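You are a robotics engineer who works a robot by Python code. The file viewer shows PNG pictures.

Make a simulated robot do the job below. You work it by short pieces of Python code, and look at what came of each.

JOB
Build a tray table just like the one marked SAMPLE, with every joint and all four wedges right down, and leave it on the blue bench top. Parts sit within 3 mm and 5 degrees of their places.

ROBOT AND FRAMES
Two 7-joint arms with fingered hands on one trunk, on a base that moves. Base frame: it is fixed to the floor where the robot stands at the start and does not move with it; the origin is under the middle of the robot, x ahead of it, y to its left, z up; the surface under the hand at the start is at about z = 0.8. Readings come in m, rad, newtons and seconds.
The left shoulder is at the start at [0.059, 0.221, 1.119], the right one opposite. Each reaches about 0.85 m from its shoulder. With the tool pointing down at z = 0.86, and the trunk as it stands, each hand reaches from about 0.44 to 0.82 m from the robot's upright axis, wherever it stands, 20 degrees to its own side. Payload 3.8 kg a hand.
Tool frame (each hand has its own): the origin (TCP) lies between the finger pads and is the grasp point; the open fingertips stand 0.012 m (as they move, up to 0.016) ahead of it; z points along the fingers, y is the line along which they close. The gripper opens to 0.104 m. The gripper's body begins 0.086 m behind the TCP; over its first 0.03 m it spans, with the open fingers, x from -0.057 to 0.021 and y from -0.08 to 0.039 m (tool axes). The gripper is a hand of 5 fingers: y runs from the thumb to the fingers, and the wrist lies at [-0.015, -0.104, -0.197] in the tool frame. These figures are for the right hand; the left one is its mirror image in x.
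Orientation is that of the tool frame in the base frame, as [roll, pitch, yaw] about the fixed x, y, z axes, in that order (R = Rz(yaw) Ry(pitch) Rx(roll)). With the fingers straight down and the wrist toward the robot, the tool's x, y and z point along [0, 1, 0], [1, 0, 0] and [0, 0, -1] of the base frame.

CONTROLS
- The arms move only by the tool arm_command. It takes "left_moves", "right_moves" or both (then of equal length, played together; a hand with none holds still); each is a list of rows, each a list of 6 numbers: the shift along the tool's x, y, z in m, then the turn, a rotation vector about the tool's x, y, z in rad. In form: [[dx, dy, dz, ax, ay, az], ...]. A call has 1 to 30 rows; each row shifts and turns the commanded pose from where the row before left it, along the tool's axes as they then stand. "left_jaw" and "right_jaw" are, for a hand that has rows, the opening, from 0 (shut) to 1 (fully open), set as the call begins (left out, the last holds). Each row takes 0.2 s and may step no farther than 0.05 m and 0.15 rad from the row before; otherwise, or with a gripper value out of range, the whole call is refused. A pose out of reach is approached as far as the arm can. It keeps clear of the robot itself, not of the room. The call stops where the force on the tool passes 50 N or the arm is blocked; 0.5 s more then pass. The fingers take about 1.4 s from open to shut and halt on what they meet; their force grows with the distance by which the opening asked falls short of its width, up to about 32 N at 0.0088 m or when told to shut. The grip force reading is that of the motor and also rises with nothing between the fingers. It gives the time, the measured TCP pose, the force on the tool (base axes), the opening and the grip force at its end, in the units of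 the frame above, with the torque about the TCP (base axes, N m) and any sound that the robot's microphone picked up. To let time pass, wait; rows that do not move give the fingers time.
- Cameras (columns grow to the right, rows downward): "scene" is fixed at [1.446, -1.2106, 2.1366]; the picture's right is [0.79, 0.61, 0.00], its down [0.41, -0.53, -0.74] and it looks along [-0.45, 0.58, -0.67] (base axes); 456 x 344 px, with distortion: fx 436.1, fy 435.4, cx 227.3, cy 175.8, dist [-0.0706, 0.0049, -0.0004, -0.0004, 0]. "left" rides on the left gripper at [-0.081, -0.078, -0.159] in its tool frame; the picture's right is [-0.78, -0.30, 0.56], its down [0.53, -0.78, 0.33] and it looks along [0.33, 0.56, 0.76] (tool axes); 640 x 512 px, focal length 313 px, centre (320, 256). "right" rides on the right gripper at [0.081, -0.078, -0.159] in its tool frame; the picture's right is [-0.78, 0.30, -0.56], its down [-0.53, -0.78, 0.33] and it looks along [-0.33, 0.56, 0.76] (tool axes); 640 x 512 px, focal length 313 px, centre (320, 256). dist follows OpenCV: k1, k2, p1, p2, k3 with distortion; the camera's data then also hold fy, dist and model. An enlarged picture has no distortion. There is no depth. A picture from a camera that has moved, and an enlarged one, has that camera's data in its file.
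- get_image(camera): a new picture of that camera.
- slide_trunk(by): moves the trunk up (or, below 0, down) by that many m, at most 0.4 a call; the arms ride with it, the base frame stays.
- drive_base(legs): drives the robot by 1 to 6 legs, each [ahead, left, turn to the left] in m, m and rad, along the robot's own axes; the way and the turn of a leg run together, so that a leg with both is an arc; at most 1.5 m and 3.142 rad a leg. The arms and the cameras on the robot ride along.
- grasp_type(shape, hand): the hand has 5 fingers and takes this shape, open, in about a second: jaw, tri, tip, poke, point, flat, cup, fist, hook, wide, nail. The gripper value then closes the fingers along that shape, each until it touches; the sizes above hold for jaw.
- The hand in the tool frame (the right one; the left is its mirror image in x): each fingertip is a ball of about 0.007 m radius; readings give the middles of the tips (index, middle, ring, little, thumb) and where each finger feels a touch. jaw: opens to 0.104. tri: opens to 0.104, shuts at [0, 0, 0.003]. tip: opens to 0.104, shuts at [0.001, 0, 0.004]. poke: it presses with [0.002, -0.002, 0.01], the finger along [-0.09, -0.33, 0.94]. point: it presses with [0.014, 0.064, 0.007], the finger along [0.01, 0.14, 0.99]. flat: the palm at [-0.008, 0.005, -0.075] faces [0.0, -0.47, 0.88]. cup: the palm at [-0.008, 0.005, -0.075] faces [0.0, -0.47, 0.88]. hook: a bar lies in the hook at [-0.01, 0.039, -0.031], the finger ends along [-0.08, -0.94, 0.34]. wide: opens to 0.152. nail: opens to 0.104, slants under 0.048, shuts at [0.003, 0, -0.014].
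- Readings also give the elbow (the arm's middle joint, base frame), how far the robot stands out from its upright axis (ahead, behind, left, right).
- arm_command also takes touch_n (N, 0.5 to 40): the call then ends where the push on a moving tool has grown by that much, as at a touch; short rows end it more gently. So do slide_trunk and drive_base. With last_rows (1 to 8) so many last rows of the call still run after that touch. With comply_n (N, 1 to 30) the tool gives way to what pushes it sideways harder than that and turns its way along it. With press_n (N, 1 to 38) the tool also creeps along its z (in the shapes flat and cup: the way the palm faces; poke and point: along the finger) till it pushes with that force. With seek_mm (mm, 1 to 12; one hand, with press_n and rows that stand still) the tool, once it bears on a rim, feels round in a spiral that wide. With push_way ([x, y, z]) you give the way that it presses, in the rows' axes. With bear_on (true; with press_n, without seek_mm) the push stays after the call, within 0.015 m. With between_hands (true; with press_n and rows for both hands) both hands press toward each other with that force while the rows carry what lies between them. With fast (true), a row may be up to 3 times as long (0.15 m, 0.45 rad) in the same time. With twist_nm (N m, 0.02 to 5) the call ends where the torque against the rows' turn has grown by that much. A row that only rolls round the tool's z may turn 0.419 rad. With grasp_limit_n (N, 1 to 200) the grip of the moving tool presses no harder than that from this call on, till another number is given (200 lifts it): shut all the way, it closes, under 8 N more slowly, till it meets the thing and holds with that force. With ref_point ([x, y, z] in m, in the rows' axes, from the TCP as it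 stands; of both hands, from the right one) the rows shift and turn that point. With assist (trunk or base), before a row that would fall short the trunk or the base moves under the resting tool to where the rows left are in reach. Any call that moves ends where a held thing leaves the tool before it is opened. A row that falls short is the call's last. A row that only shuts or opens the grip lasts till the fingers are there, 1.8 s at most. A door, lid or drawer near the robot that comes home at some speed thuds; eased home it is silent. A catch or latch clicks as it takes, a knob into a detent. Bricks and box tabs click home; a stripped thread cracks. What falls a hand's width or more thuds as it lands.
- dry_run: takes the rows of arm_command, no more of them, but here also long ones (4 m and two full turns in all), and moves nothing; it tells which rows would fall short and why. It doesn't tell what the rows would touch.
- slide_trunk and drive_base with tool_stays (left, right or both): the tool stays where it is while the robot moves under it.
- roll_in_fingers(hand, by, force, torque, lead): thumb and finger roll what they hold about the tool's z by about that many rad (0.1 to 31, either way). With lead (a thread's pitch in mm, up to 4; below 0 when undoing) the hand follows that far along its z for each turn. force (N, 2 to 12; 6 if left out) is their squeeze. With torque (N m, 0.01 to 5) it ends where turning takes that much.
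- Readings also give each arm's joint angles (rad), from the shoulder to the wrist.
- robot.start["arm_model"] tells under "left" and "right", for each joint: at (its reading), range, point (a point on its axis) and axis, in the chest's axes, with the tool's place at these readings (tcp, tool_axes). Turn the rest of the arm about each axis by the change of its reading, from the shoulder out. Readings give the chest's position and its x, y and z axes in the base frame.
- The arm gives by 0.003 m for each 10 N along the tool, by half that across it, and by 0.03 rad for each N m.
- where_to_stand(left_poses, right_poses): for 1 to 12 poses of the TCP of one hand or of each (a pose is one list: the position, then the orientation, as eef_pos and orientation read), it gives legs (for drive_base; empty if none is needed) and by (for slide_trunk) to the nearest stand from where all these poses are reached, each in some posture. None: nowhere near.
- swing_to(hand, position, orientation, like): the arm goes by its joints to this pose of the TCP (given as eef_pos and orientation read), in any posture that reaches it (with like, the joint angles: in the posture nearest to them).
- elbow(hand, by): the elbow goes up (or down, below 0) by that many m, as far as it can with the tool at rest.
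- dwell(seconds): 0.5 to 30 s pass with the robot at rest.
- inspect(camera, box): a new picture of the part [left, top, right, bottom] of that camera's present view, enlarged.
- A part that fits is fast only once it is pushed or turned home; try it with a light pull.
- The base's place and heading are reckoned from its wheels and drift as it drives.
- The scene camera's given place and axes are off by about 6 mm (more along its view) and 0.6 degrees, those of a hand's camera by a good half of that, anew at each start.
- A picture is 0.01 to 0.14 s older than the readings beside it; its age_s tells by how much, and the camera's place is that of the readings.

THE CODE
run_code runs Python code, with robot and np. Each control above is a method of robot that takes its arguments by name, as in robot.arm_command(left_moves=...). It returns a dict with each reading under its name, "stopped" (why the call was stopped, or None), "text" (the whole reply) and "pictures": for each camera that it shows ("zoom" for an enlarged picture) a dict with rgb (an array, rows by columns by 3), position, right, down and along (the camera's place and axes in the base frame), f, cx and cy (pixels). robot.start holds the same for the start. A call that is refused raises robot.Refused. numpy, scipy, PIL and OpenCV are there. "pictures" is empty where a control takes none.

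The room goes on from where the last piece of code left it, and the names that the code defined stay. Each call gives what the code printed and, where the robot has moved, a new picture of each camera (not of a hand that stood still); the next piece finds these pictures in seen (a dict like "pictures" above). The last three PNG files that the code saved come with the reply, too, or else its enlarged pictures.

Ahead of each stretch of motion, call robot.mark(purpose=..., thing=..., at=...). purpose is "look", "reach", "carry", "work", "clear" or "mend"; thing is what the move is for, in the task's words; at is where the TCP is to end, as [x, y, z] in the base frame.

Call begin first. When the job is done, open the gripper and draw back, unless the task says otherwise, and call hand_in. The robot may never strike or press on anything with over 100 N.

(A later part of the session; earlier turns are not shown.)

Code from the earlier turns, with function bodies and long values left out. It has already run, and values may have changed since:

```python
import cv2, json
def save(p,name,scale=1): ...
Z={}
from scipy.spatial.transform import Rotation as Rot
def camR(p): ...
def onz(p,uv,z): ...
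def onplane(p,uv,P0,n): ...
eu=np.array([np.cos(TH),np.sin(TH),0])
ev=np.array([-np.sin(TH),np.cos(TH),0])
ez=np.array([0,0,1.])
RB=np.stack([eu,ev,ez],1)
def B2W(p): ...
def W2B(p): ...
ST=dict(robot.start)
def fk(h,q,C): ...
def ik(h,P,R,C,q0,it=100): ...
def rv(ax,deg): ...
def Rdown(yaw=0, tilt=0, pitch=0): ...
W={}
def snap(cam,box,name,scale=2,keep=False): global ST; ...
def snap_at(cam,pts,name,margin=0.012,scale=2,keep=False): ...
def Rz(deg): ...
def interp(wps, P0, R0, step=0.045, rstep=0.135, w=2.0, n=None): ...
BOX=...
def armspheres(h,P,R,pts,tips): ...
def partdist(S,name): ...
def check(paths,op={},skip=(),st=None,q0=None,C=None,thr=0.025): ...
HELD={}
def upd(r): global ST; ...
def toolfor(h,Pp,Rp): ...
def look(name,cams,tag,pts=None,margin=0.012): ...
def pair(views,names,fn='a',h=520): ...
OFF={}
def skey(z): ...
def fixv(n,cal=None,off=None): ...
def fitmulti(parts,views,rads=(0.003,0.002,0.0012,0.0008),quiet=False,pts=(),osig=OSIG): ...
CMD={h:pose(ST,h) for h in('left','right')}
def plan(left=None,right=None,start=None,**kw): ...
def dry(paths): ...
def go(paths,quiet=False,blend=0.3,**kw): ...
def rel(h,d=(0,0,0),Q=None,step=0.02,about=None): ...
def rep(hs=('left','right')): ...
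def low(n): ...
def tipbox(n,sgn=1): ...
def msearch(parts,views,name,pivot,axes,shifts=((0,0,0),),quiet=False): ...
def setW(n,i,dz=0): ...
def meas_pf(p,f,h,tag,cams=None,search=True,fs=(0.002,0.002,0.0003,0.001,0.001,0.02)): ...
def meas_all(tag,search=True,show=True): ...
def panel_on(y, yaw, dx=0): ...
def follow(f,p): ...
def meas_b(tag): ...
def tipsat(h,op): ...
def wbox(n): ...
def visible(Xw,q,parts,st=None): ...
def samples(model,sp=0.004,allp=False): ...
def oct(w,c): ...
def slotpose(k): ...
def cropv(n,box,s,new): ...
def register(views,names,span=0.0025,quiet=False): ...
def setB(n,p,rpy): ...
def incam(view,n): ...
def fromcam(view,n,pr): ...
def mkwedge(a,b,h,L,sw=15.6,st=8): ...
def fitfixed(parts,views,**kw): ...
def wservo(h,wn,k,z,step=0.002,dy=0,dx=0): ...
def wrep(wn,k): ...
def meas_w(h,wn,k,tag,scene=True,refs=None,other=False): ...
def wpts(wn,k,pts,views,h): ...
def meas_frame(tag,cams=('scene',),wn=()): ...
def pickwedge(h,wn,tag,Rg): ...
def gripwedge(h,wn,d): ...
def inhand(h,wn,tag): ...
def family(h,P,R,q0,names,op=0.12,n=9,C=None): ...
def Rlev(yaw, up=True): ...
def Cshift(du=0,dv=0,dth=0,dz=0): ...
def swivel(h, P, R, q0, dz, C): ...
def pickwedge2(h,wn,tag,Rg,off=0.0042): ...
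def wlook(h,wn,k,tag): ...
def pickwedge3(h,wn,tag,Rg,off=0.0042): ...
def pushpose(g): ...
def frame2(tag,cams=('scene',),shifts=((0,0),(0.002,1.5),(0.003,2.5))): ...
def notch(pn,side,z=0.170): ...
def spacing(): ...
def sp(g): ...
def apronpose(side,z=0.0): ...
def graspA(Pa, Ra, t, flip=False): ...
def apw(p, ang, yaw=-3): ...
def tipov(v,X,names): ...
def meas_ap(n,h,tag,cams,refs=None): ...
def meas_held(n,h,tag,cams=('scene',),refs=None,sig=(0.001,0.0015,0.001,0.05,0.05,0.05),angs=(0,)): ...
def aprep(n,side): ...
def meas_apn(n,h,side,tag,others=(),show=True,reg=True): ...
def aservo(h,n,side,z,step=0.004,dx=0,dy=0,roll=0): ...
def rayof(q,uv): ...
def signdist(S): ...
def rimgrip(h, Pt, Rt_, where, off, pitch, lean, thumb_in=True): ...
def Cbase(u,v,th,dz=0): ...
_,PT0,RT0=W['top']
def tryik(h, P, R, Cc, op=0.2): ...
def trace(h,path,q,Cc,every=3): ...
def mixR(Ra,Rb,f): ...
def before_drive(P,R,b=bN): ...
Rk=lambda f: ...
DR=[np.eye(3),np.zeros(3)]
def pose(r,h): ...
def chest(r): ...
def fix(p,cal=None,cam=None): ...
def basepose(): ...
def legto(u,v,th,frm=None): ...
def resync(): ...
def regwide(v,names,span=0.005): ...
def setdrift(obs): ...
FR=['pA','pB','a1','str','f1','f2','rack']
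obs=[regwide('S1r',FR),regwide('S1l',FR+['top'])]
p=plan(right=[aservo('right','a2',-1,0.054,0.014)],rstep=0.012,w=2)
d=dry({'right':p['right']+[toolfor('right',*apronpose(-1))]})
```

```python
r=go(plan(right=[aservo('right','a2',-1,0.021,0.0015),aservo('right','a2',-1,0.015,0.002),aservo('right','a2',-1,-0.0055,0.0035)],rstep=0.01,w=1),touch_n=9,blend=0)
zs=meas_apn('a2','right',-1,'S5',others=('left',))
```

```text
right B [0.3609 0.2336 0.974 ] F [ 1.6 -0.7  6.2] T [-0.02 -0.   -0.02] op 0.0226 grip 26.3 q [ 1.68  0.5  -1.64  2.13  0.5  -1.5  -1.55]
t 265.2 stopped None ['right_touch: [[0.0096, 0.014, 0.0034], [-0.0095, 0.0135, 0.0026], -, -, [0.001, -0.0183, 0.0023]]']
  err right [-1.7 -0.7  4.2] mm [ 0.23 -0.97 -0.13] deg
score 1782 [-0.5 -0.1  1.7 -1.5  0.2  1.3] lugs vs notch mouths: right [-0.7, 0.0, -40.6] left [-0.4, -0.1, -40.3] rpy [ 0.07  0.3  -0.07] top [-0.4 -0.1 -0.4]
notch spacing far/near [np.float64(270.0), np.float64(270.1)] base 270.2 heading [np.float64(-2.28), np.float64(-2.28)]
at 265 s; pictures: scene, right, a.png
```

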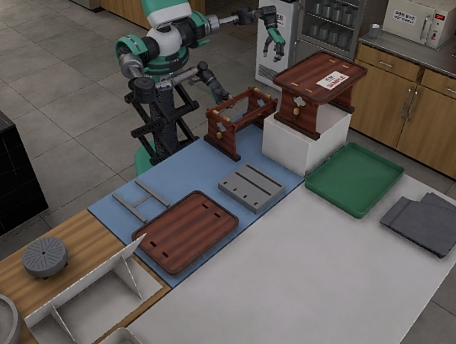

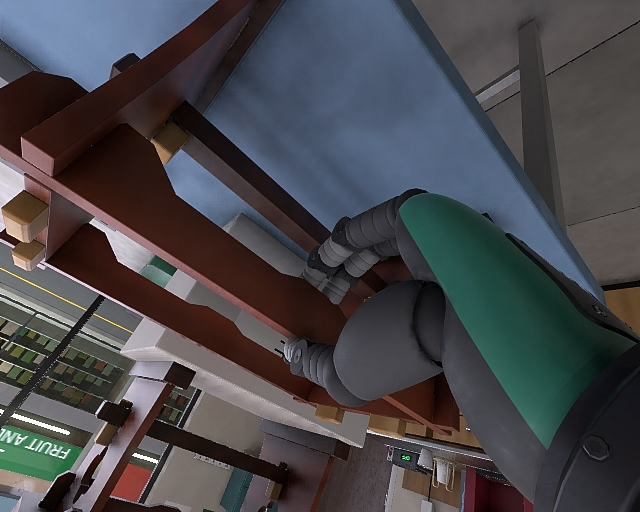

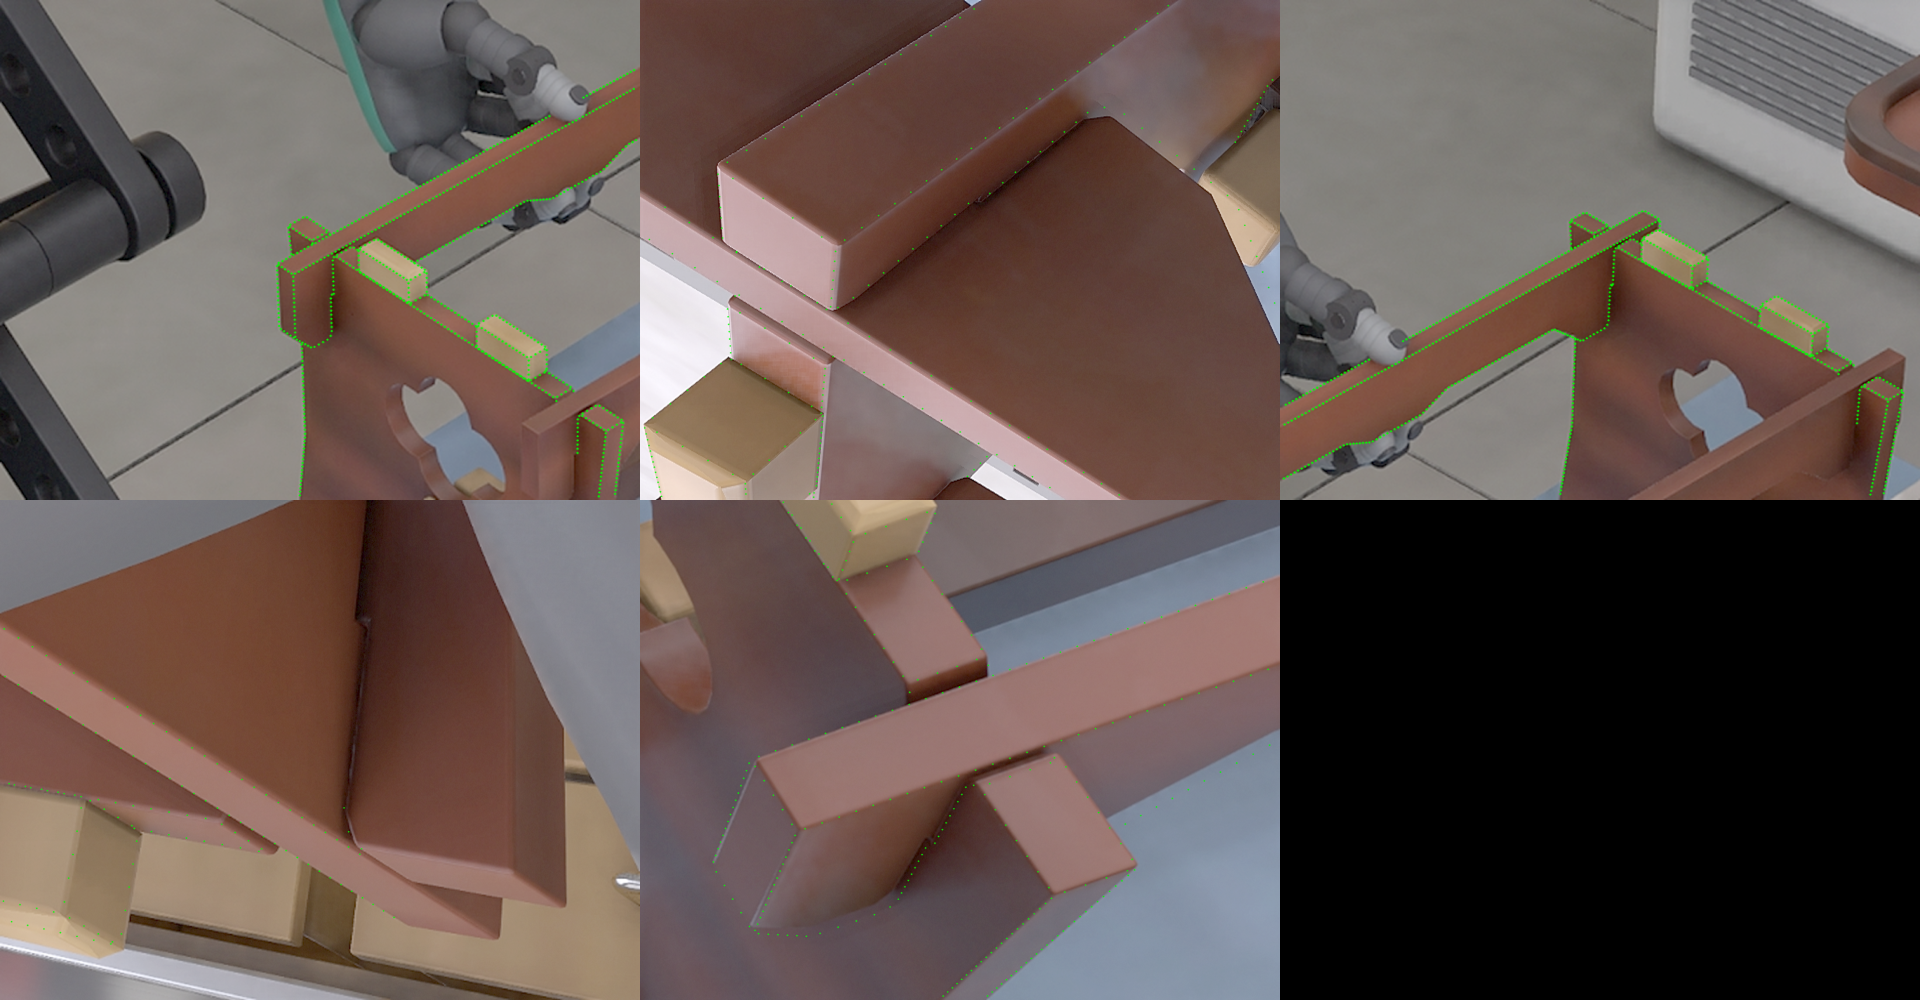

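```python
robot.mark(purpose='clear',thing='second apron',at=[float(x) for x in pose(ST,'right')[0]])
HELD.pop('right',None); W['a2']=('apron',)+apronpose(-1); W['a1']=('apron',)+apronpose(1)
P,R=pose(ST,'right'); dz=P[2]-CMD['right'][0][2]
r=go(plan(right=[rel('right',ez*(dz+0.002),step=0.002)],w=0.01),blend=0.3,right_jaw=0.48)
C=(None,DR[0].T@chest(ST)[1]); C=(None,rv(ez,-np.degrees(ST['robot x, y, heading'][2]))@C[1]); print(np.round(C[1],3))
CH0=C[1].copy()
def Cbase(u,v,th,dz=0):
    Q=rv(ez,th-6.5); c=np.array([0.0235,0,1.1216+dz]); return (Q@c+B2W((u,v,0)),Q@CH0)
PTf=0.5*(apronpose(1)[0]+apronpose(-1)[0])+ez*0.012; RTf=apronpose(1)[1]; print(W2B(PTf))
for d_,pR,lR,pL,lL in((0.055,10,22,18,30),(0.055,14,28,18,30),(0.05,10,22,22,35)):
    print('== off',d_,'R pitch/lean',pR,lR,'L',pL,lL)
    oR=('right',(0,-1,0),-d_,pR,lR,True); oL=('left',(0,1,0),d_,pL,lL,True)
    for b in((-0.025,-0.37,0),(-0.025,-0.32,-10),(-0.025,-0.28,-18)):
        for o in(oR,oL): print('  pick',b,o[0][0],tryik(o[0],*rimgrip(o[0],PT0,RT0,*o[1:]),Cbase(*b)))
    for b in((-0.2,0.28,-12),(-0.25,0.32,-12)):
        for o in(oR,oL): print('  place',b,o[0][0],tryik(o[0],*rimgrip(o[0],PTf,RTf,*o[1:]),Cbase(*b)))
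```

```text
right B [0.3619 0.2348 0.9766] F [ 0.5  0.8 -1. ] T [ 0.   -0.02 -0.02] op 0.049 grip 0.0 q [ 1.68  0.5  -1.64  2.13  0.52 -1.51 -1.56]
t 266.5 stopped None []
  err right [-0.7  0.5  0.6] mm [ 0.14 -0.63  0.04] deg
[[ 0.984  0.001  0.177]
 [-0.001  1.    -0.   ]
 [-0.177 -0.     0.984]]
[0.4366 0.2307 1.0047]
== off 0.055 R pitch/lean 10 22 L 18 30
  pick (-0.025, -0.37, 0) r e0.000 m0.36 [ 1.54  0.44 -1.49  1.26  0.83 -1.65  2.54] sign 0.010(i) sample 0.636 elbow [ 0.31 -0.69  1.06]
  pick (-0.025, -0.37, 0) l e0.000 m0.47 [ 1.57  0.11 -1.47  0.5   0.88 -1.24  2.33] sign 0.315(wrist) sample 0.345 elbow [ 0.33 -0.15  1.07]
  pick (-0.025, -0.32, -10) r e0.000 m0.47 [ 1.57  0.24 -1.51  1.04  0.83 -1.54  2.38] sign 0.010(i) sample 0.636 elbow [ 0.27 -0.64  1.06]
  pick (-0.025, -0.32, -10) l e0.000 m0.46 [ 1.54  0.42 -1.45  0.89  0.84 -1.39  2.54] sign 0.315(wrist) sample 0.305 elbow [ 0.36 -0.07  1.06]
  pick (-0.025, -0.28, -18) r e0.000 m0.44 [ 1.58  0.04 -1.52  0.79  0.84 -1.42  2.23] sign 0.010(i) sample 0.636 elbow [ 0.25 -0.58  1.07]
  pick (-0.025, -0.28, -18) l e0.000 m0.35 [ 1.52  0.6  -1.44  1.06  0.84 -1.47  2.66] sign 0.315(wrist) sample 0.261 elbow [ 0.39 -0.03  1.06]
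  place (-0.2, 0.28, -12) r e0.000 m0.08 [ 1.84  0.43 -1.43  1.53  1.07 -1.92  2.51] sign 0.687(i) sample 0.208 elbow [ 0.06 -0.1   1.14]
  place (-0.2, 0.28, -12) l e0.000 m0.22 [ 1.8   0.74 -1.4   1.48  1.01 -1.79  2.61] sign 0.986(th) sample 0.072 elbow [0.17 0.6  1.13]
  place (-0.25, 0.32, -12) r e0.000 m0.21 [ 1.85  0.39 -1.46  1.28  1.03 -1.8   2.34] sign 0.687(i) sample 0.208 elbow [ 0.02 -0.05  1.15]
  place (-0.25, 0.32, -12) l e0.000 m0.30 [ 1.82  0.5  -1.43  1.12  0.98 -1.7   2.52] sign 0.986(th) sample 0.072 elbow [0.14 0.58 1.14]
== off 0.055 R pitch/lean 14 28 L 18 30
  pick (-0.025, -0.37, 0) r e0.000 m0.35 [ 1.5   0.51 -1.47  1.37  0.78 -1.59  2.65] sign 0.009(i) sample 0.649 elbow [ 0.3  -0.71  1.05]
  pick (-0.025, -0.37, 0) l e0.000 m0.47 [ 1.57  0.11 -1.47  0.5   0.88 -1.24  2.33] sign 0.315(wrist) sample 0.345 elbow [ 0.33 -0.15  1.07]
  pick (-0.025, -0.32, -10) r e0.000 m0.50 [ 1.53  0.33 -1.49  1.17  0.78 -1.48  2.5 ] sign 0.009(i) sample 0.649 elbow [ 0.26 -0.66  1.06]
  pick (-0.025, -0.32, -10) l e0.000 m0.46 [ 1.54  0.42 -1.45  0.89  0.84 -1.39  2.54] sign 0.315(wrist) sample 0.305 elbow [ 0.36 -0.07  1.06]
  pick (-0.025, -0.28, -18) r e0.000 m0.55 [ 1.55  0.15 -1.5   0.96  0.8  -1.37  2.36] sign 0.009(i) sample 0.649 elbow [ 0.24 -0.61  1.06]
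  pick (-0.025, -0.28, -18) l e0.000 m0.35 [ 1.52  0.6  -1.44  1.06  0.84 -1.47  2.66] sign 0.315(wrist) sample 0.261 elbow [ 0.39 -0.03  1.06]
  place (-0.2, 0.28, -12) r e0.000 m0.15 [ 1.81  0.5  -1.41  1.63  1.04 -1.86  2.61] sign 0.687(i) sample 0.233 elbow [ 0.05 -0.12  1.14]
  place (-0.2, 0.28, -12) l e0.000 m0.22 [ 1.8   0.74 -1.4   1.48  1.01 -1.79  2.61] sign 0.986(th) sample 0.072 elbow [0.17 0.6  1.13]
  place (-0.25, 0.32, -12) r e0.000 m0.27 [ 1.82  0.47 -1.43  1.4   1.01 -1.74  2.45] sign 0.687(i) sample 0.233 elbow [ 0.01 -0.07  1.14]
  place (-0.25, 0.32, -12) l e0.000 m0.30 [ 1.82  0.5  -1.43  1.12  0.98 -1.7   2.52] sign 0.986(th) sample 0.072 elbow [0.14 0.58 1.14]
== off 0.05 R pitch/lean 10 22 L 22 35
  pick (-0.025, -0.37, 0) r e0.000 m0.37 [ 1.55  0.43 -1.49  1.22  0.83 -1.64  2.52] sign 0.007(i) sample 0.636 elbow [ 0.31 -0.69  1.06]
  pick (-0.025, -0.37, 0) l e0.000 m0.49 [ 1.53  0.27 -1.44  0.78  0.83 -1.24  2.51] sign 0.328(wrist) sample 0.342 elbow [ 0.32 -0.1   1.06]
  pick (-0.025, -0.32, -10) r e0.000 m0.48 [ 1.57  0.22 -1.51  1.    0.83 -1.52  2.37] sign 0.007(i) sample 0.636 elbow [ 0.27 -0.63  1.06]
  pick (-0.025, -0.32, -10) l e0.000 m0.32 [ 1.5   0.51 -1.43  1.05  0.8  -1.36  2.68] sign 0.328(wrist) sample 0.289 elbow [ 0.35 -0.04  1.05]
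  pick (-0.025, -0.28, -18) r e0.000 m0.41 [ 1.58  0.01 -1.52  0.73  0.84 -1.4   2.21] sign 0.007(i) sample 0.636 elbow [ 0.25 -0.57  1.07]
  pick (-0.025, -0.28, -18) l e0.000 m0.21 [ 1.48  0.68 -1.41  1.2   0.79 -1.42  2.79] sign 0.328(wrist) sample 0.249 elbow [ 0.38 -0.01  1.05]
  place (-0.2, 0.28, -12) r e0.000 m0.09 [ 1.84  0.42 -1.43  1.5   1.06 -1.91  2.5 ] sign 0.685(i) sample 0.204 elbow [ 0.07 -0.1   1.14]
  place (-0.2, 0.28, -12) l e0.000 m0.27 [ 1.76  0.81 -1.38  1.59  0.99 -1.73  2.73] sign 0.987(th) sample 0.078 elbow [0.17 0.62 1.12]
  place (-0.25, 0.32, -12) r e0.000 m0.22 [ 1.86  0.37 -1.46  1.25  1.03 -1.79  2.32] sign 0.685(i) sample 0.204 elbow [ 0.02 -0.05  1.15]
  place (-0.25, 0.32, -12) l e0.000 m0.34 [ 1.79  0.58 -1.4   1.26  0.96 -1.67  2.65] sign 0.987(th) sample 0.078 elbow [0.14 0.6  1.13]
at 266 s; pictures: scene, right
```

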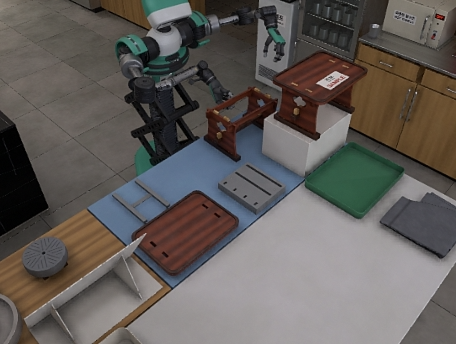

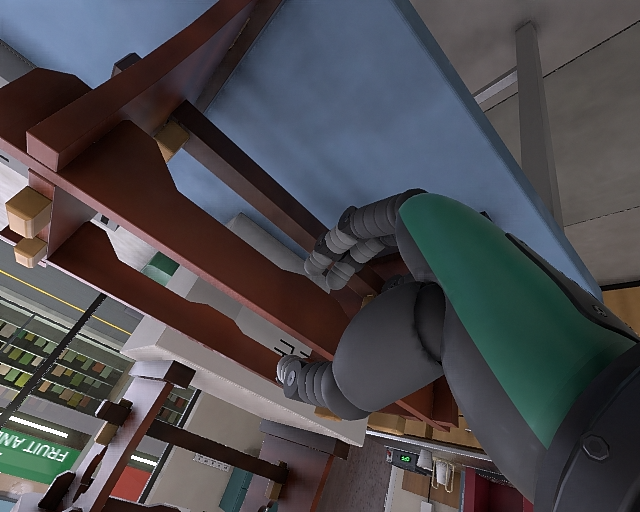

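```python
D_=0.064; oR=('right',(0,-1,0),-D_,11,22,True); oL=('left',(0,1,0),D_,18,30,True)
GR={o[0]:rimgrip(o[0],PT0,RT0,*o[1:]) for o in(oR,oL)}
for h in GR:
    P,R=GR[h]; print(h,W2B(P),'tips in top frame',[np.round(RT0.T@(P+R@t-PT0)*1000,1).tolist() for t in tipsat(h,0.09)[[0,1,4]]])
bP=(-0.025,-0.32,-10); CP=Cbase(*bP); Cn=chest(ST)
Pr,Rr=CMD['right']; Rmid=Rdown(0,5)
rvv=Rot.from_matrix(Rmid@Rr.T).as_rotvec(); ang=np.linalg.norm(rvv); ax=rvv/ang
if ax[2]>0: ax=-ax; ang=2*np.pi-ang
print(np.degrees(ang),RB.T@ax); Rk=lambda f:Rot.from_rotvec(ax*ang*f).as_matrix()@Rr
wr=[(Pr-eu*0.035,Rr,0.015),(B2W((0.315,0.20,1.03)),Rk(0.12),0.03),(B2W((0.335,0.12,1.085)),Rk(0.45)),(B2W((0.35,0.05,1.08)),Rk(0.8))]
pX=plan(right=wr,rstep=0.14,w=1.5); q=check(pX,{'right':0.48},thr=0.04); d=dry(pX)
# after the drive
stD={h:fk(h,q[h],CP)[:2] for h in('left','right')}; print({h:W2B(stD[h][0]) for h in stD})
# sweep of the drive
for f in np.linspace(0,1,6):
    b=np.array([-0.181,0.24,0])*(1-f)+np.array(bP)*f; Cc=Cbase(*b); o=[]
    for h in stD:
        P,R,pts,_=fk(h,q[h],Cc); S,Nn=armspheres(h,P,R,pts,tipsat(h,0.48)); Xb=S[:,:3]@RB
        o.append((h,round(min(partdist(S,n).min() for n in('pA','pB','a1','a2')),3),round((np.linalg.norm(np.maximum(np.maximum(np.array(BOX['sample'][0])-Xb,Xb-np.array(BOX['sample'][1])),0),axis=1)-S[:,3]).min(),3),round(signdist(S).min(),3)))
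    print(np.round(b,2),o)
def appr(h,hi=0.03):
    P,R=GR[h]; P0,R0=stD[h]; inward=ev*(1 if h=='right' else -1)
    mid=0.35*P0+0.65*P; mid[2]=0.97
    return [(mid+inward*0.01,mixR(R0,R,0.75)),(P+ez*(hi+0.035)+inward*0.004-eu*0.012,R,0.035),(P+ez*hi+inward*0.002,R,0.02)]
pY=plan(left=appr('left'),right=appr('right'),start=stD,rstep=0.14); q2=check(pY,{'left':0.25,'right':0.25},q0=q,C=CP,thr=0.05)
qq=q['right']; sd=[]
for P,R in pY['right']+[GR['right']]:
    qq,_=ik('right',P,R,CP,qq,30); S,Nn=armspheres('right',P,R,fk('right',qq,CP)[2],tipsat('right',0.25)); sd.append(round(signdist(S).min(),3))
print(sd)
q3=check({h:[GR[h]] for h in GR},{'left':0.25,'right':0.25},q0=q2,C=CP,thr=0.05)
```

```text
right [ 0.6327 -0.5436  0.8403] tips in top frame [[-55.3, -186.7, 5.7], [-72.0, -185.4, -0.9], [-64.4, -162.6, 8.8]]
left [ 0.7592 -0.1927  0.8379] tips in top frame [[72.3, 186.6, 3.9], [56.7, 183.9, -4.6], [63.5, 162.7, 8.8]]
188.05618916712032 [ 0.7129  0.0664 -0.6981]
rows 23 ikerr {'right': np.float64(0.0001)} margin {'right': 0.04} {'right': [1.36, 0.61, -0.61, 1.95, 0.82, -1.97, 0.17]}
  close: {('right', 'a2'): (0.006, 'th', 0)}
DRY every row is in reach
{'left': array([ 0.5525, -0.1376,  1.0985]), 'right': array([ 0.4658, -0.5939,  1.0795])}
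[-0.18  0.24  0.  ] [('left', np.float64(0.149), np.float64(0.196), np.float64(1.142)), ('right', np.float64(0.061), np.float64(0.241), np.float64(0.659))]
[-0.15  0.13 -2.  ] [('left', np.float64(0.082), np.float64(0.155), np.float64(1.006)), ('right', np.float64(0.147), np.float64(0.304), np.float64(0.575))]
[-0.12  0.02 -4.  ] [('left', np.float64(0.096), np.float64(0.114), np.float64(0.869)), ('right', np.float64(0.263), np.float64(0.4), np.float64(0.481))]
[-0.09 -0.1  -6.  ] [('left', np.float64(0.088), np.float64(0.081), np.float64(0.733)), ('right', np.float64(0.357), np.float64(0.507), np.float64(0.372))]
[-0.06 -0.21 -8.  ] [('left', np.float64(0.116), np.float64(0.135), np.float64(0.597)), ('right', np.float64(0.46), np.float64(0.601), np.float64(0.283))]
[ -0.02  -0.32 -10.  ] [('left', np.float64(0.124), np.float64(0.237), np.float64(0.461)), ('right', np.float64(0.573), np.float64(0.707), np.float64(0.237))]
rows 19 ikerr {'left': np.float64(0.0001), 'right': np.float64(0.0001)} margin {'left': 0.49, 'right': 0.02} {'left': [1.59, 0.39, -1.44, 0.83, 0.86, -1.42, 2.49], 'right': [1.18, 0.07, -0.7, 1.13, 0.07, -1.79, 2.01]}
  close: {('left', 'bench'): (0.045, 'm', 18), ('left', 'top'): (0.01, 'm', 18), ('right', 'div'): (-0.011, 'm', 12), ('right', 'top'): (0.015, 'm', 18)}
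[np.float64(0.244), np.float64(0.235), np.float64(0.221), np.float64(0.208), np.float64(0.194), np.float64(0.181), np.float64(0.168), np.float64(0.156), np.float64(0.143), np.float64(0.131), np.float64(0.12), np.float64(0.107), np.float64(0.092), np.float64(0.076), np.float64(0.06), np.float64(0.045), np.float64(0.032), np.float64(0.024), np.float64(0.021), np.float64(0.012)]
rows 1 ikerr {'right': np.float64(0.0), 'left': np.float64(0.0)} margin {'right': 0.28, 'left': 0.5} {'right': [1.14, 0.07, -0.71, 1.11, 0.06, -1.73, 2.03], 'left': [1.55, 0.38, -1.45, 0.8, 0.85, -1.36, 2.51]}
  close: {('left', 'bench'): (0.015, 'm', 0), ('left', 'rack'): (0.046, 'm', 0), ('left', 'top'): (-0.005, 'th', 0), ('right', 'bench'): (0.021, 'm', 0), ('right', 'div'): (-0.009, 'knuckles', 0), ('right', 'top'): (-0.006, 'th', 0)}
at 266 s; pictures: scene
```

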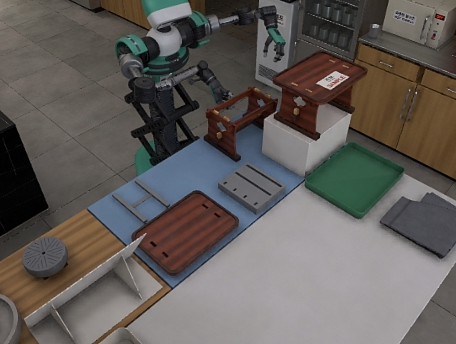

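```python
BOX.pop('div',None)
def toppath(wps,start,**kw):
    # wps: poses of the top; both tools follow
    tp=interp(wps,*start,**kw); return {h:[toolfor(h,P,R) for P,R in tp] for h in('left','right')},tp
def simall(wr,bF=(-0.24,0.31,-10),dz=0,verbose=False):
    pX=plan(right=wr,rstep=0.14,w=1.5); q=check(pX,{'right':0.48},thr=0.04)
    global stD
    stD={h:fk(h,q[h],CP)[:2] for h in('left','right')}; print('   after drive',{h:W2B(stD[h][0]) for h in stD})
    pY=plan(left=appr('left'),right=appr('right'),start=stD,rstep=0.14); q2=check({h:pY[h]+[GR[h]] for h in pY},{'left':0.25,'right':0.25},q0=q,C=CP,thr=-1)
    for h in GR: HELD[h]=('top',GR[h][1].T@(PT0-GR[h][0]),GR[h][1].T@RT0)
    CF=Cbase(*bF,dz); Cup=Cbase(*bP,dz); Q=Cup[1]@CF[1].T; Pup=Cup[0]+Q@(PTf+ez*0.045-CF[0]); Rup=Q@RTf; print('   top before drive',W2B(Pup))
    pZ,_=toppath([(PT0+ez*(dz+0.05),RT0),(Pup,Rup)],(PT0+ez*dz,RT0)); q3=check(pZ,{'left':0.1,'right':0.1},q0=q2,C=Cup,thr=-1)
    pZ,_=toppath([(PTf,RTf)],(PTf+ez*0.045,RTf)); q4=check(pZ,{'left':0.1,'right':0.1},q0=q3,C=CF,thr=0.05,skip=('top',)); HELD.clear()
    return pX
for nm,wr in (('A',[(Pr-eu*0.035,Rr,0.015),(B2W((0.315,0.15,1.0)),Rk(0.1),0.03),(B2W((0.32,0.03,1.0)),Rk(0.4)),(B2W((0.35,-0.03,0.99)),Rk(0.8))]),
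              ('B',[(Pr-eu*0.035,Rr,0.015),(B2W((0.32,0.21,1.035)),Rk(0.1),0.03),(B2W((0.37,0.13,1.065)),Rk(0.35)),(B2W((0.42,0.05,1.055)),Rk(0.6))]),
              ('C',[(Pr-eu*0.035,Rr,0.015),(B2W((0.315,0.15,1.0)),Rk(0.05),0.03),(B2W((0.32,0.03,1.0)),Rk(0.25)),(B2W((0.37,-0.02,1.0)),Rk(0.5))])):
    print(nm); simall(wr); 
```

```text
A
rows 24 ikerr {'right': np.float64(0.0001)} margin {'right': 0.1} {'right': [1.35, 1.12, -0.91, 2.07, 1.04, -1.48, 0.23]}
  close: {('right', 'pB'): (-0.002, 'm', 10), ('right', 'a2'): (0.006, 'th', 0)}
   after drive {'left': array([ 0.5525, -0.1376,  1.0985]), 'right': array([ 0.4521, -0.6727,  0.9896])}
rows 20 ikerr {'left': np.float64(0.0001), 'right': np.float64(0.0001)} margin {'left': 0.49, 'right': 0.1} {'left': [1.55, 0.38, -1.45, 0.8, 0.85, -1.36, 2.51], 'right': [1.26, 0.18, -0.97, 1.11, 0.34, -1.7, 2.18]}
  close: {}
   top before drive [ 0.6515 -0.3993  1.0496]
rows 8 ikerr {'left': np.float64(0.0001), 'right': np.float64(0.0001)} margin {'left': 0.25, 'right': 0.02} {'left': [1.87, 0.42, -1.36, 1.02, 0.95, -1.76, 2.43], 'right': [1.8, 0.43, -1.24, 1.37, 0.93, -1.99, 2.3]}
  close: {}
rows 3 ikerr {'left': np.float64(0.0002), 'right': np.float64(0.0002)} margin {'left': 0.26, 'right': 0.03} {'left': [1.79, 0.46, -1.38, 1.09, 0.93, -1.71, 2.48], 'right': [1.72, 0.46, -1.26, 1.43, 0.91, -1.94, 2.35]}
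  close: {('left', 'pA'): (0.019, 'th', 2), ('left', 'a1'): (0.012, 'th', 2), ('right', 'pB'): (0.019, 'th', 2), ('right', 'a2'): (0.012, 'th', 2)}
B
rows 18 ikerr {'right': np.float64(0.0)} margin {'right': 0.23} {'right': [1.48, 0.63, -0.91, 1.8, 0.76, -1.71, -0.4]}
  close: {('right', 'pB'): (0.023, 'i', 14), ('right', 'a2'): (0.007, 'th', 0)}
   after drive {'left': array([ 0.5525, -0.1376,  1.0985]), 'right': array([ 0.5347, -0.6059,  1.0545])}
rows 24 ikerr {'left': np.float64(0.0002), 'right': np.float64(0.0)} margin {'left': 0.49, 'right': 0.07} {'left': [1.55, 0.38, -1.45, 0.8, 0.85, -1.36, 2.51], 'right': [1.11, 0.03, -0.63, 1.11, -0.03, -1.73, 1.99]}
  close: {}
   top before drive [ 0.6515 -0.3993  1.0496]
rows 8 ikerr {'left': np.float64(0.0001), 'right': np.float64(0.0001)} margin {'left': 0.25, 'right': 0.02} {'left': [1.87, 0.42, -1.36, 1.02, 0.95, -1.76, 2.43], 'right': [1.8, 0.43, -1.24, 1.37, 0.93, -1.99, 2.3]}
  close: {}
rows 3 ikerr {'left': np.float64(0.0002), 'right': np.float64(0.0002)} margin {'left': 0.26, 'right': 0.03} {'left': [1.79, 0.46, -1.37, 1.09, 0.93, -1.71, 2.48], 'right': [1.72, 0.46, -1.26, 1.43, 0.91, -1.94, 2.35]}
  close: {('left', 'pA'): (0.019, 'th', 2), ('left', 'a1'): (0.012, 'th', 2), ('right', 'pB'): (0.019, 'th', 2), ('right', 'a2'): (0.012, 'th', 2)}
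C
rows 18 ikerr {'right': np.float64(0.0)} margin {'right': 0.04} {'right': [1.56, 1.09, -1.22, 2.16, 0.86, -1.43, -0.51]}
  close: {('right', 'pB'): (0.005, 'm', 8), ('right', 'a2'): (0.006, 'th', 0)}
   after drive {'left': array([ 0.5525, -0.1376,  1.0985]), 'right': array([ 0.4735, -0.6662,  0.9995])}
rows 26 ikerr {'left': np.float64(0.0001), 'right': np.float64(0.0001)} margin {'left': 0.49, 'right': 0.07} {'left': [1.55, 0.38, -1.45, 0.8, 0.85, -1.36, 2.51], 'right': [1.21, 0.14, -0.87, 1.11, 0.23, -1.72, 2.12]}
  close: {}
   top before drive [ 0.6515 -0.3993  1.0496]
rows 8 ikerr {'left': np.float64(0.0001), 'right': np.float64(0.0001)} margin {'left': 0.25, 'right': 0.02} {'left': [1.87, 0.42, -1.36, 1.02, 0.95, -1.76, 2.43], 'right': [1.8, 0.43, -1.24, 1.37, 0.93, -1.99, 2.3]}
  close: {}
rows 3 ikerr {'left': np.float64(0.0002), 'right': np.float64(0.0002)} margin {'left': 0.26, 'right': 0.03} {'left': [1.79, 0.46, -1.37, 1.09, 0.93, -1.71, 2.48], 'right': [1.72, 0.46, -1.26, 1.43, 0.91, -1.94, 2.35]}
  close: {('left', 'pA'): (0.019, 'th', 2), ('left', 'a1'): (0.012, 'th', 2), ('right', 'pB'): (0.019, 'th', 2), ('right', 'a2'): (0.012, 'th', 2)}
at 266 s; pictures: none, as the robot has not moved
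```

```python
wr=[(Pr-eu*0.035,Rr,0.015),(B2W((0.318,0.20,1.03)),Rk(0.08),0.03),(B2W((0.335,0.12,1.065)),Rk(0.3)),(B2W((0.36,0.02,1.055)),Rk(0.55)),(B2W((0.38,-0.03,1.02)),Rk(0.72))]
pX=simall(wr,bF=(-0.22,0.31,-12.4),dz=0.19); d=dry(pX)
print(legto(*bP))
```

```text
rows 21 ikerr {'right': np.float64(0.0001)} margin {'right': 0.21} {'right': [1.32, 0.94, -0.78, 1.96, 0.93, -1.61, -0.1]}
  close: {('right', 'pB'): (0.031, 'i', 13), ('right', 'a2'): (0.007, 'th', 0)}
   after drive {'left': array([ 0.5525, -0.1376,  1.0985]), 'right': array([ 0.4816, -0.6778,  1.0195])}
rows 22 ikerr {'left': np.float64(0.0001), 'right': np.float64(0.0001)} margin {'left': 0.49, 'right': 0.07} {'left': [1.55, 0.38, -1.45, 0.8, 0.85, -1.36, 2.51], 'right': [1.16, 0.1, -0.76, 1.11, 0.12, -1.73, 2.06]}
  close: {}
   top before drive [ 0.6343 -0.3717  1.0497]
rows 5 ikerr {'left': np.float64(0.0002), 'right': np.float64(0.0002)} margin {'left': 0.31, 'right': 0.06} {'left': [1.55, 0.61, -1.45, 1.3, 0.85, -1.56, 2.69], 'right': [1.03, 0.23, -0.73, 1.52, 0.13, -1.95, 2.08]}
  close: {}
rows 3 ikerr {'left': np.float64(0.0002), 'right': np.float64(0.0002)} margin {'left': 0.28, 'right': 0.09} {'left': [1.49, 0.59, -1.48, 1.26, 0.81, -1.48, 2.73], 'right': [0.97, 0.24, -0.76, 1.48, 0.11, -1.85, 2.12]}
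  close: {('left', 'pA'): (0.019, 'th', 2), ('left', 'a1'): (0.012, 'th', 2), ('right', 'pB'): (0.019, 'th', 2), ('right', 'a2'): (0.012, 'th', 2)}
DRY every row is in reach
[0.20459795396687028, -0.541035454916687, -0.17218270659792195]
at 266 s; pictures: scene
```

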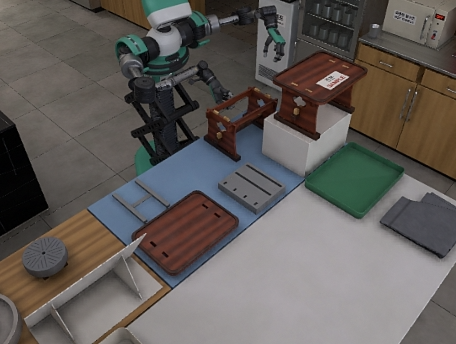

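```python
robot.mark(purpose='clear',thing='second apron',at=[float(x) for x in pX['right'][-1][0]])
r=go(pX); print('elbow',W2B(ST['right_elbow']))
vs=frame2('T0',shifts=((0,0),))
va=look('a1',['scene'],'T0x')+look('a2',['scene'],'T0y'); AF=(0.0006,0.001,0.001,0.01,0.005,0.005)
fitmulti({'a1':AF,'a2':AF},va+vs[:2],rads=(0.0015,0.001,0.0007),quiet=True); aprep('a1',1); aprep('a2',-1)
robot.mark(purpose='reach',thing='top board',at=[float(x) for x in GR['right'][0]])
r=robot.drive_base(legs=[legto(*bP)]); upd(r); resync(); rep(); print(ST['robot x, y, heading'],W2B(basepose()[0]),ST['chest position'])
snap('right',[0,0,640,512],'T1r',2); snap('left',[0,0,640,512],'T1l',2)
pair(['T1r','T1l'],['pA','pB','a1','a2','rack','top'],h=640)
```

```text
right B [ 0.3805 -0.0307  1.0186] F [-0.4 -0.  -0.7] T [0.03 0.   0.  ] op 0.0506 grip 0.0 q [ 1.33  0.96 -0.79  1.97  0.94 -1.6  -0.09]
t 271.0 stopped None []
  err right [ 0.5 -0.7 -1.4] mm [ 0.1  -0.03 -0.17] deg
elbow [ 0.0548 -0.2133  1.0579]
str [0.4364 0.232  0.872 ] [-0.15  1.28 -2.11]
pA [0.442  0.3657 0.8227] [-0.01 -0.02 -2.47]
pB [0.4311 0.096  0.8227] [ 0.13  0.07 -2.41]
f1 [0.443  0.3663 0.8225] [ 0.01 -0.   -2.15]
f2 [0.4311 0.0973 0.8222] [-0.04 -0.06 -2.52]
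notch spacing far/near [np.float64(270.2), np.float64(270.4)] base 269.9 heading [np.float64(-2.25), np.float64(-2.25)]
lugs vs notch mouths: right [-0.7, 0.0, -40.5] left [-0.1, -0.2, -40.5] rpy [ 0.02  0.4  -0.13] top [-0.1 -0.1 -0.5]
lugs vs notch mouths: right [-0.8, -0.2, -40.9] left [-0.3, -0.6, -40.5] rpy [ 0.07  0.49 -0.09] top [-0.2 -0.4 -0.7]
left B [ 0.5494 -0.1375  1.0993] F [-0.2  0.1  0.7] T [-0.02  0.02  0.  ] op 0.0501 grip 0.0 q [ 1.82  1.3  -1.18  1.81  1.66 -1.28  0.66]
right B [ 0.4749 -0.6779  1.019 ] F [-0.1  0.2 -0.2] T [-0.02 -0.03  0.05] op 0.0506 grip 0.1 q [ 1.33  0.96 -0.79  1.96  0.94 -1.6  -0.09]
t 274.9 stopped None []
[-0.0665, -0.3117, -0.298] [-0.0263 -0.3191  0.    ] [-0.0452, -0.3169, 1.1217]
at 275 s; pictures: scene, right, left, a.png
```

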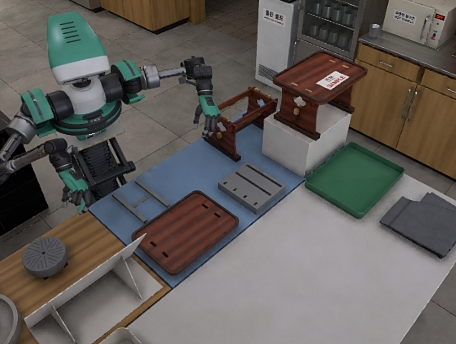

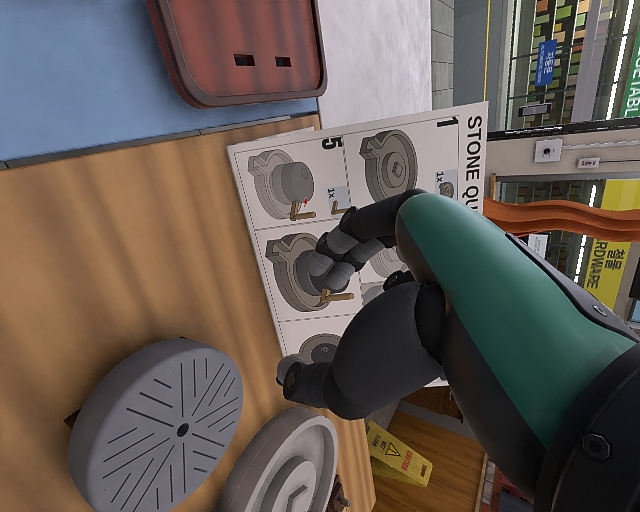

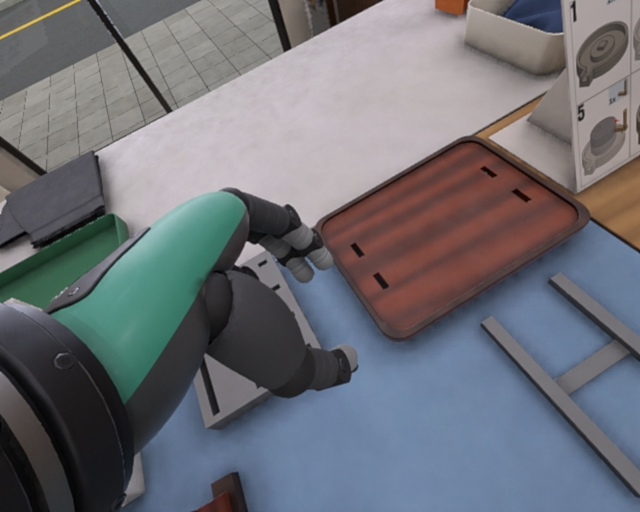

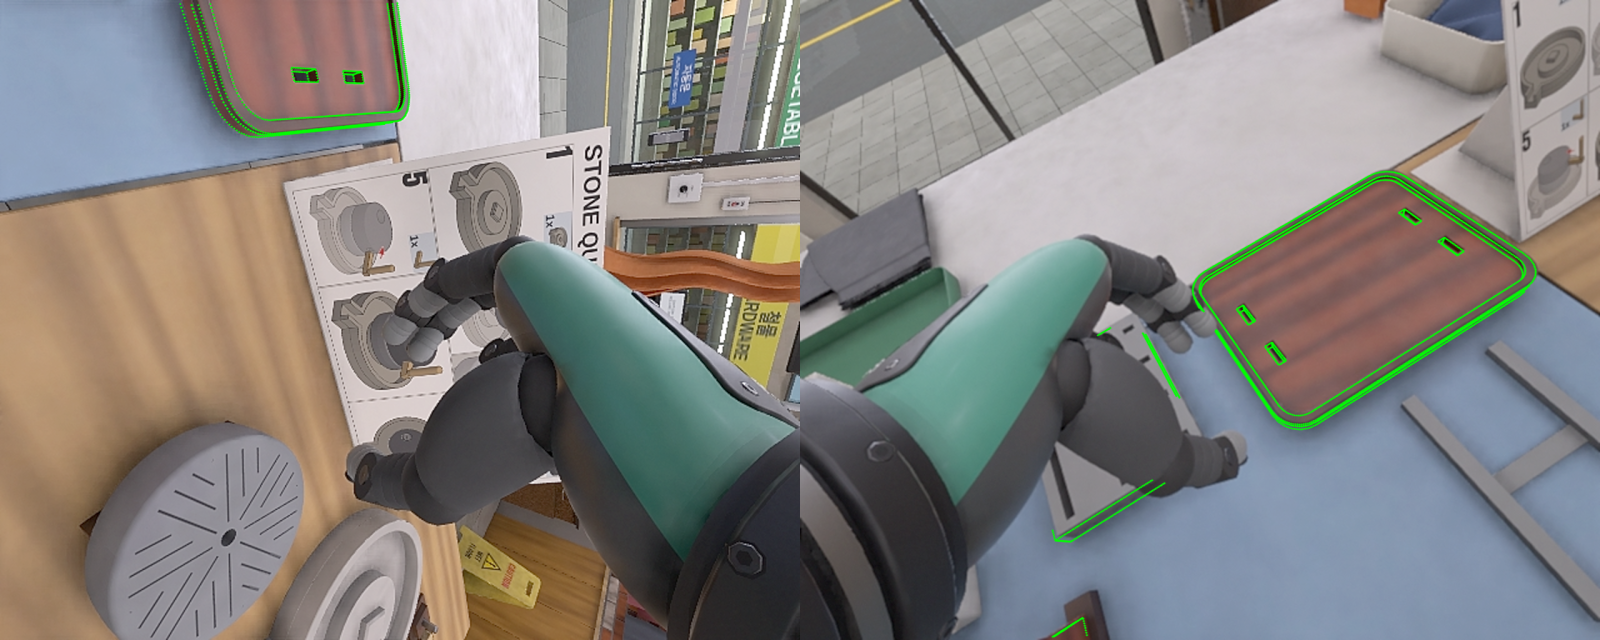

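```python
obs=[regwide('T1r',['top'],0.008),regwide('T1l',['top','rack','f2'],0.008)]
setdrift(obs)
obs=[regwide('T1r',['top'],0.003),regwide('T1l',['top','rack','f2'],0.003)]
qr=fixv('T1r'); ql=fixv('T1l')
print('sign bottom-left',W2B(onz(qr,(454,294),0.803)),W2B(onz(ql,(1154,386),0.803)))
n=np.cross(rayof(ql,(1154,386)),rayof(ql,(1122,0))); print('sign top-left',W2B(onplane(qr,(976,203),ql['position'],n/np.linalg.norm(n))))
CP=chest(ST); stD=dict(CMD)
_,PT0,RT0=W['top']; RT0=Rz(0.15); GR={o[0]:rimgrip(o[0],PT0,RT0,*o[1:]) for o in(oR,oL)}
pY=plan(left=appr('left'),right=appr('right'),rstep=0.14); q2=check(pY,{'left':0.25,'right':0.25},thr=0.05); d=dry({h:pY[h]+[GR[h]] for h in pY})
q=trace('right',pY['right'],np.array(ST['right_joint angles']),CP,4)
```

```text
T1r score 80 shift [-2.4  0.2  2.6] rot [ 0.01  0.16 -0.11]
T1l score 188 shift [-0.6  5.8 -2.2] rot [-0.27  0.11 -0.07]
drift 0.32 [1.5 1.8 0. ]
T1r score 83 shift [-1.9 -2.   2.7] rot [-0.13 -0.   -0.08]
T1l score 188 shift [ 0.4  5.2 -1.6] rot [-0.53  0.11 -0.03]
sign bottom-left [ 0.629  -0.5904  0.803 ] [ 0.6269 -0.5951  0.803 ]
sign top-left [ 0.7815 -0.5894  1.0679]
rows 21 ikerr {'left': np.float64(0.0001), 'right': np.float64(0.0001)} margin {'left': 0.49, 'right': 0.09} {'left': [1.6, 0.37, -1.44, 0.8, 0.86, -1.41, 2.49], 'right': [1.22, 0.1, -0.76, 1.11, 0.15, -1.76, 2.05]}
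  close: {('left', 'bench'): (0.045, 'm', 20), ('left', 'top'): (0.01, 'm', 20), ('right', 'top'): (0.015, 'm', 20)}
DRY every row is in reach
    0 [ 1.33  0.95 -0.79  1.97  0.92 -1.6  -0.05] 0.0 wrist [ 0.37 -0.63  1.21] elbow [ 0.13 -0.8   1.06]
    4 [ 1.32  0.79 -0.83  1.88  0.7  -1.69  0.44] 0.0 wrist [ 0.4  -0.59  1.19] elbow [ 0.16 -0.77  1.04]
    8 [ 1.31  0.6  -0.84  1.75  0.5  -1.81  0.93] 0.0 wrist [ 0.43 -0.55  1.18] elbow [ 0.2  -0.73  1.03]
    12 [ 1.3   0.4  -0.81  1.56  0.34 -1.91  1.4 ] 0.0 wrist [ 0.47 -0.52  1.16] elbow [ 0.23 -0.68  1.01]
    16 [ 1.25  0.18 -0.76  1.29  0.2  -1.89  1.9 ] 0.0 wrist [ 0.52 -0.48  1.11] elbow [ 0.25 -0.62  0.99]
    20 [ 1.22  0.1  -0.76  1.11  0.15 -1.76  2.05] 0.0 wrist [ 0.54 -0.47  1.06] elbow [ 0.25 -0.6   0.99]
at 275 s; pictures: scene
```

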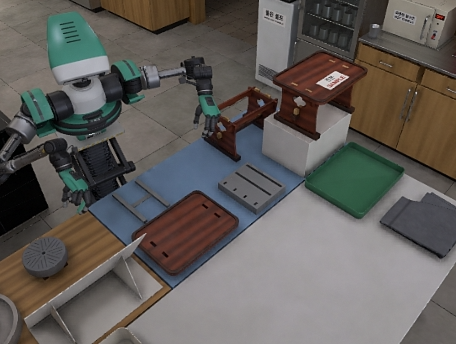

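```python
robot.mark(purpose='reach',thing='top board, by the rim at both ends',at=[float(x) for x in GR['right'][0]])
r=go(pY,left_jaw=0.25,right_jaw=0.25); print('elbows',W2B(ST['left_elbow']),W2B(ST['right_elbow']))
def tipsW(h): P,R=pose(ST,h); return np.array([P+R@t for t in np.array(ST[h+'_fingertips'])[[0,1,4]]])
def rimlook(tag):
    out={}; ims=[]; _,PT,RT=W['top']
    for h in('left','right'):
        c=h[0]; snap(h,[0,0,640,512],tag+c+'f',2); X=tipsW(h); snap_at(h,np.r_[X,X-ez*0.02],tag+c+'z',0.02); snap_at('scene',X,tag+c+'s',0.03)
        register([tag+c+'f',tag+c+'z'],['top']+(['rack'] if h=='left' else []),span=0.003)
        q=fixv(tag+c+'f'); q0=fix(Z[tag+c+'f']); Q=camR(q)@camR(q0).T; Xv=(X-q0['position'])@Q.T+q['position']; out[h]=(X,Xv)
        print(h,'readings',np.round((X-PT)@RT*1000,1).tolist(),'picture shift',np.round((Xv-X).mean(0)@RT*1000,1))
        ims.append(np.concatenate([cv2.resize(i,(720,560),interpolation=cv2.INTER_AREA) for i in(tipov(tag+c+'z',Xv,['top']),tipov(tag+c+'s',X,['top']))],1))
    save(np.concatenate(ims,0),'a.png'); return out
o=rimlook('U1')
```

```text
left B [ 0.7612 -0.1952  0.8687] F [-0.5  0.6 -0.4] T [-0.02 -0.    0.01] op 0.0254 grip 0.1 q [ 1.58  0.36 -1.4   0.78  0.83 -1.41  2.48]
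right B [ 0.6334 -0.5426  0.8706] F [ 0.3 -0.4  0.5] T [-0.02  0.02 -0.01] op 0.0257 grip 0.0 q [ 1.24  0.11 -0.8   1.1   0.19 -1.75  2.07]
t 279.4 stopped None []
  err left [ 1.9 -0.5  0.5] mm [ 0.14 -0.12  0.09] deg
  err right [ 0.8 -1.1  0.7] mm [ 0.19 -0.21 -0.07] deg
elbows [ 0.359  -0.0867  1.0734] [ 0.247  -0.6061  0.9913]
reg ('left', 279.4) 85 [-3.  -0.2  0.9  0.3 -0.6 -1.1]
left readings [[73.3, 192.0, 31.6], [59.7, 189.1, 24.3], [66.2, 151.2, 42.0]] picture shift [-2.8  1.5 -0.8]
reg ('right', 279.4) 72 [ 1.8  0.1  0.5  0.1  0.  -0.3]
right readings [[-54.9, -194.0, 33.8], [-71.8, -192.8, 28.2], [-63.2, -153.0, 40.0]] picture shift [-1.7 -0.7 -0.2]
at 279 s; pictures: scene, right, left, a.png
```

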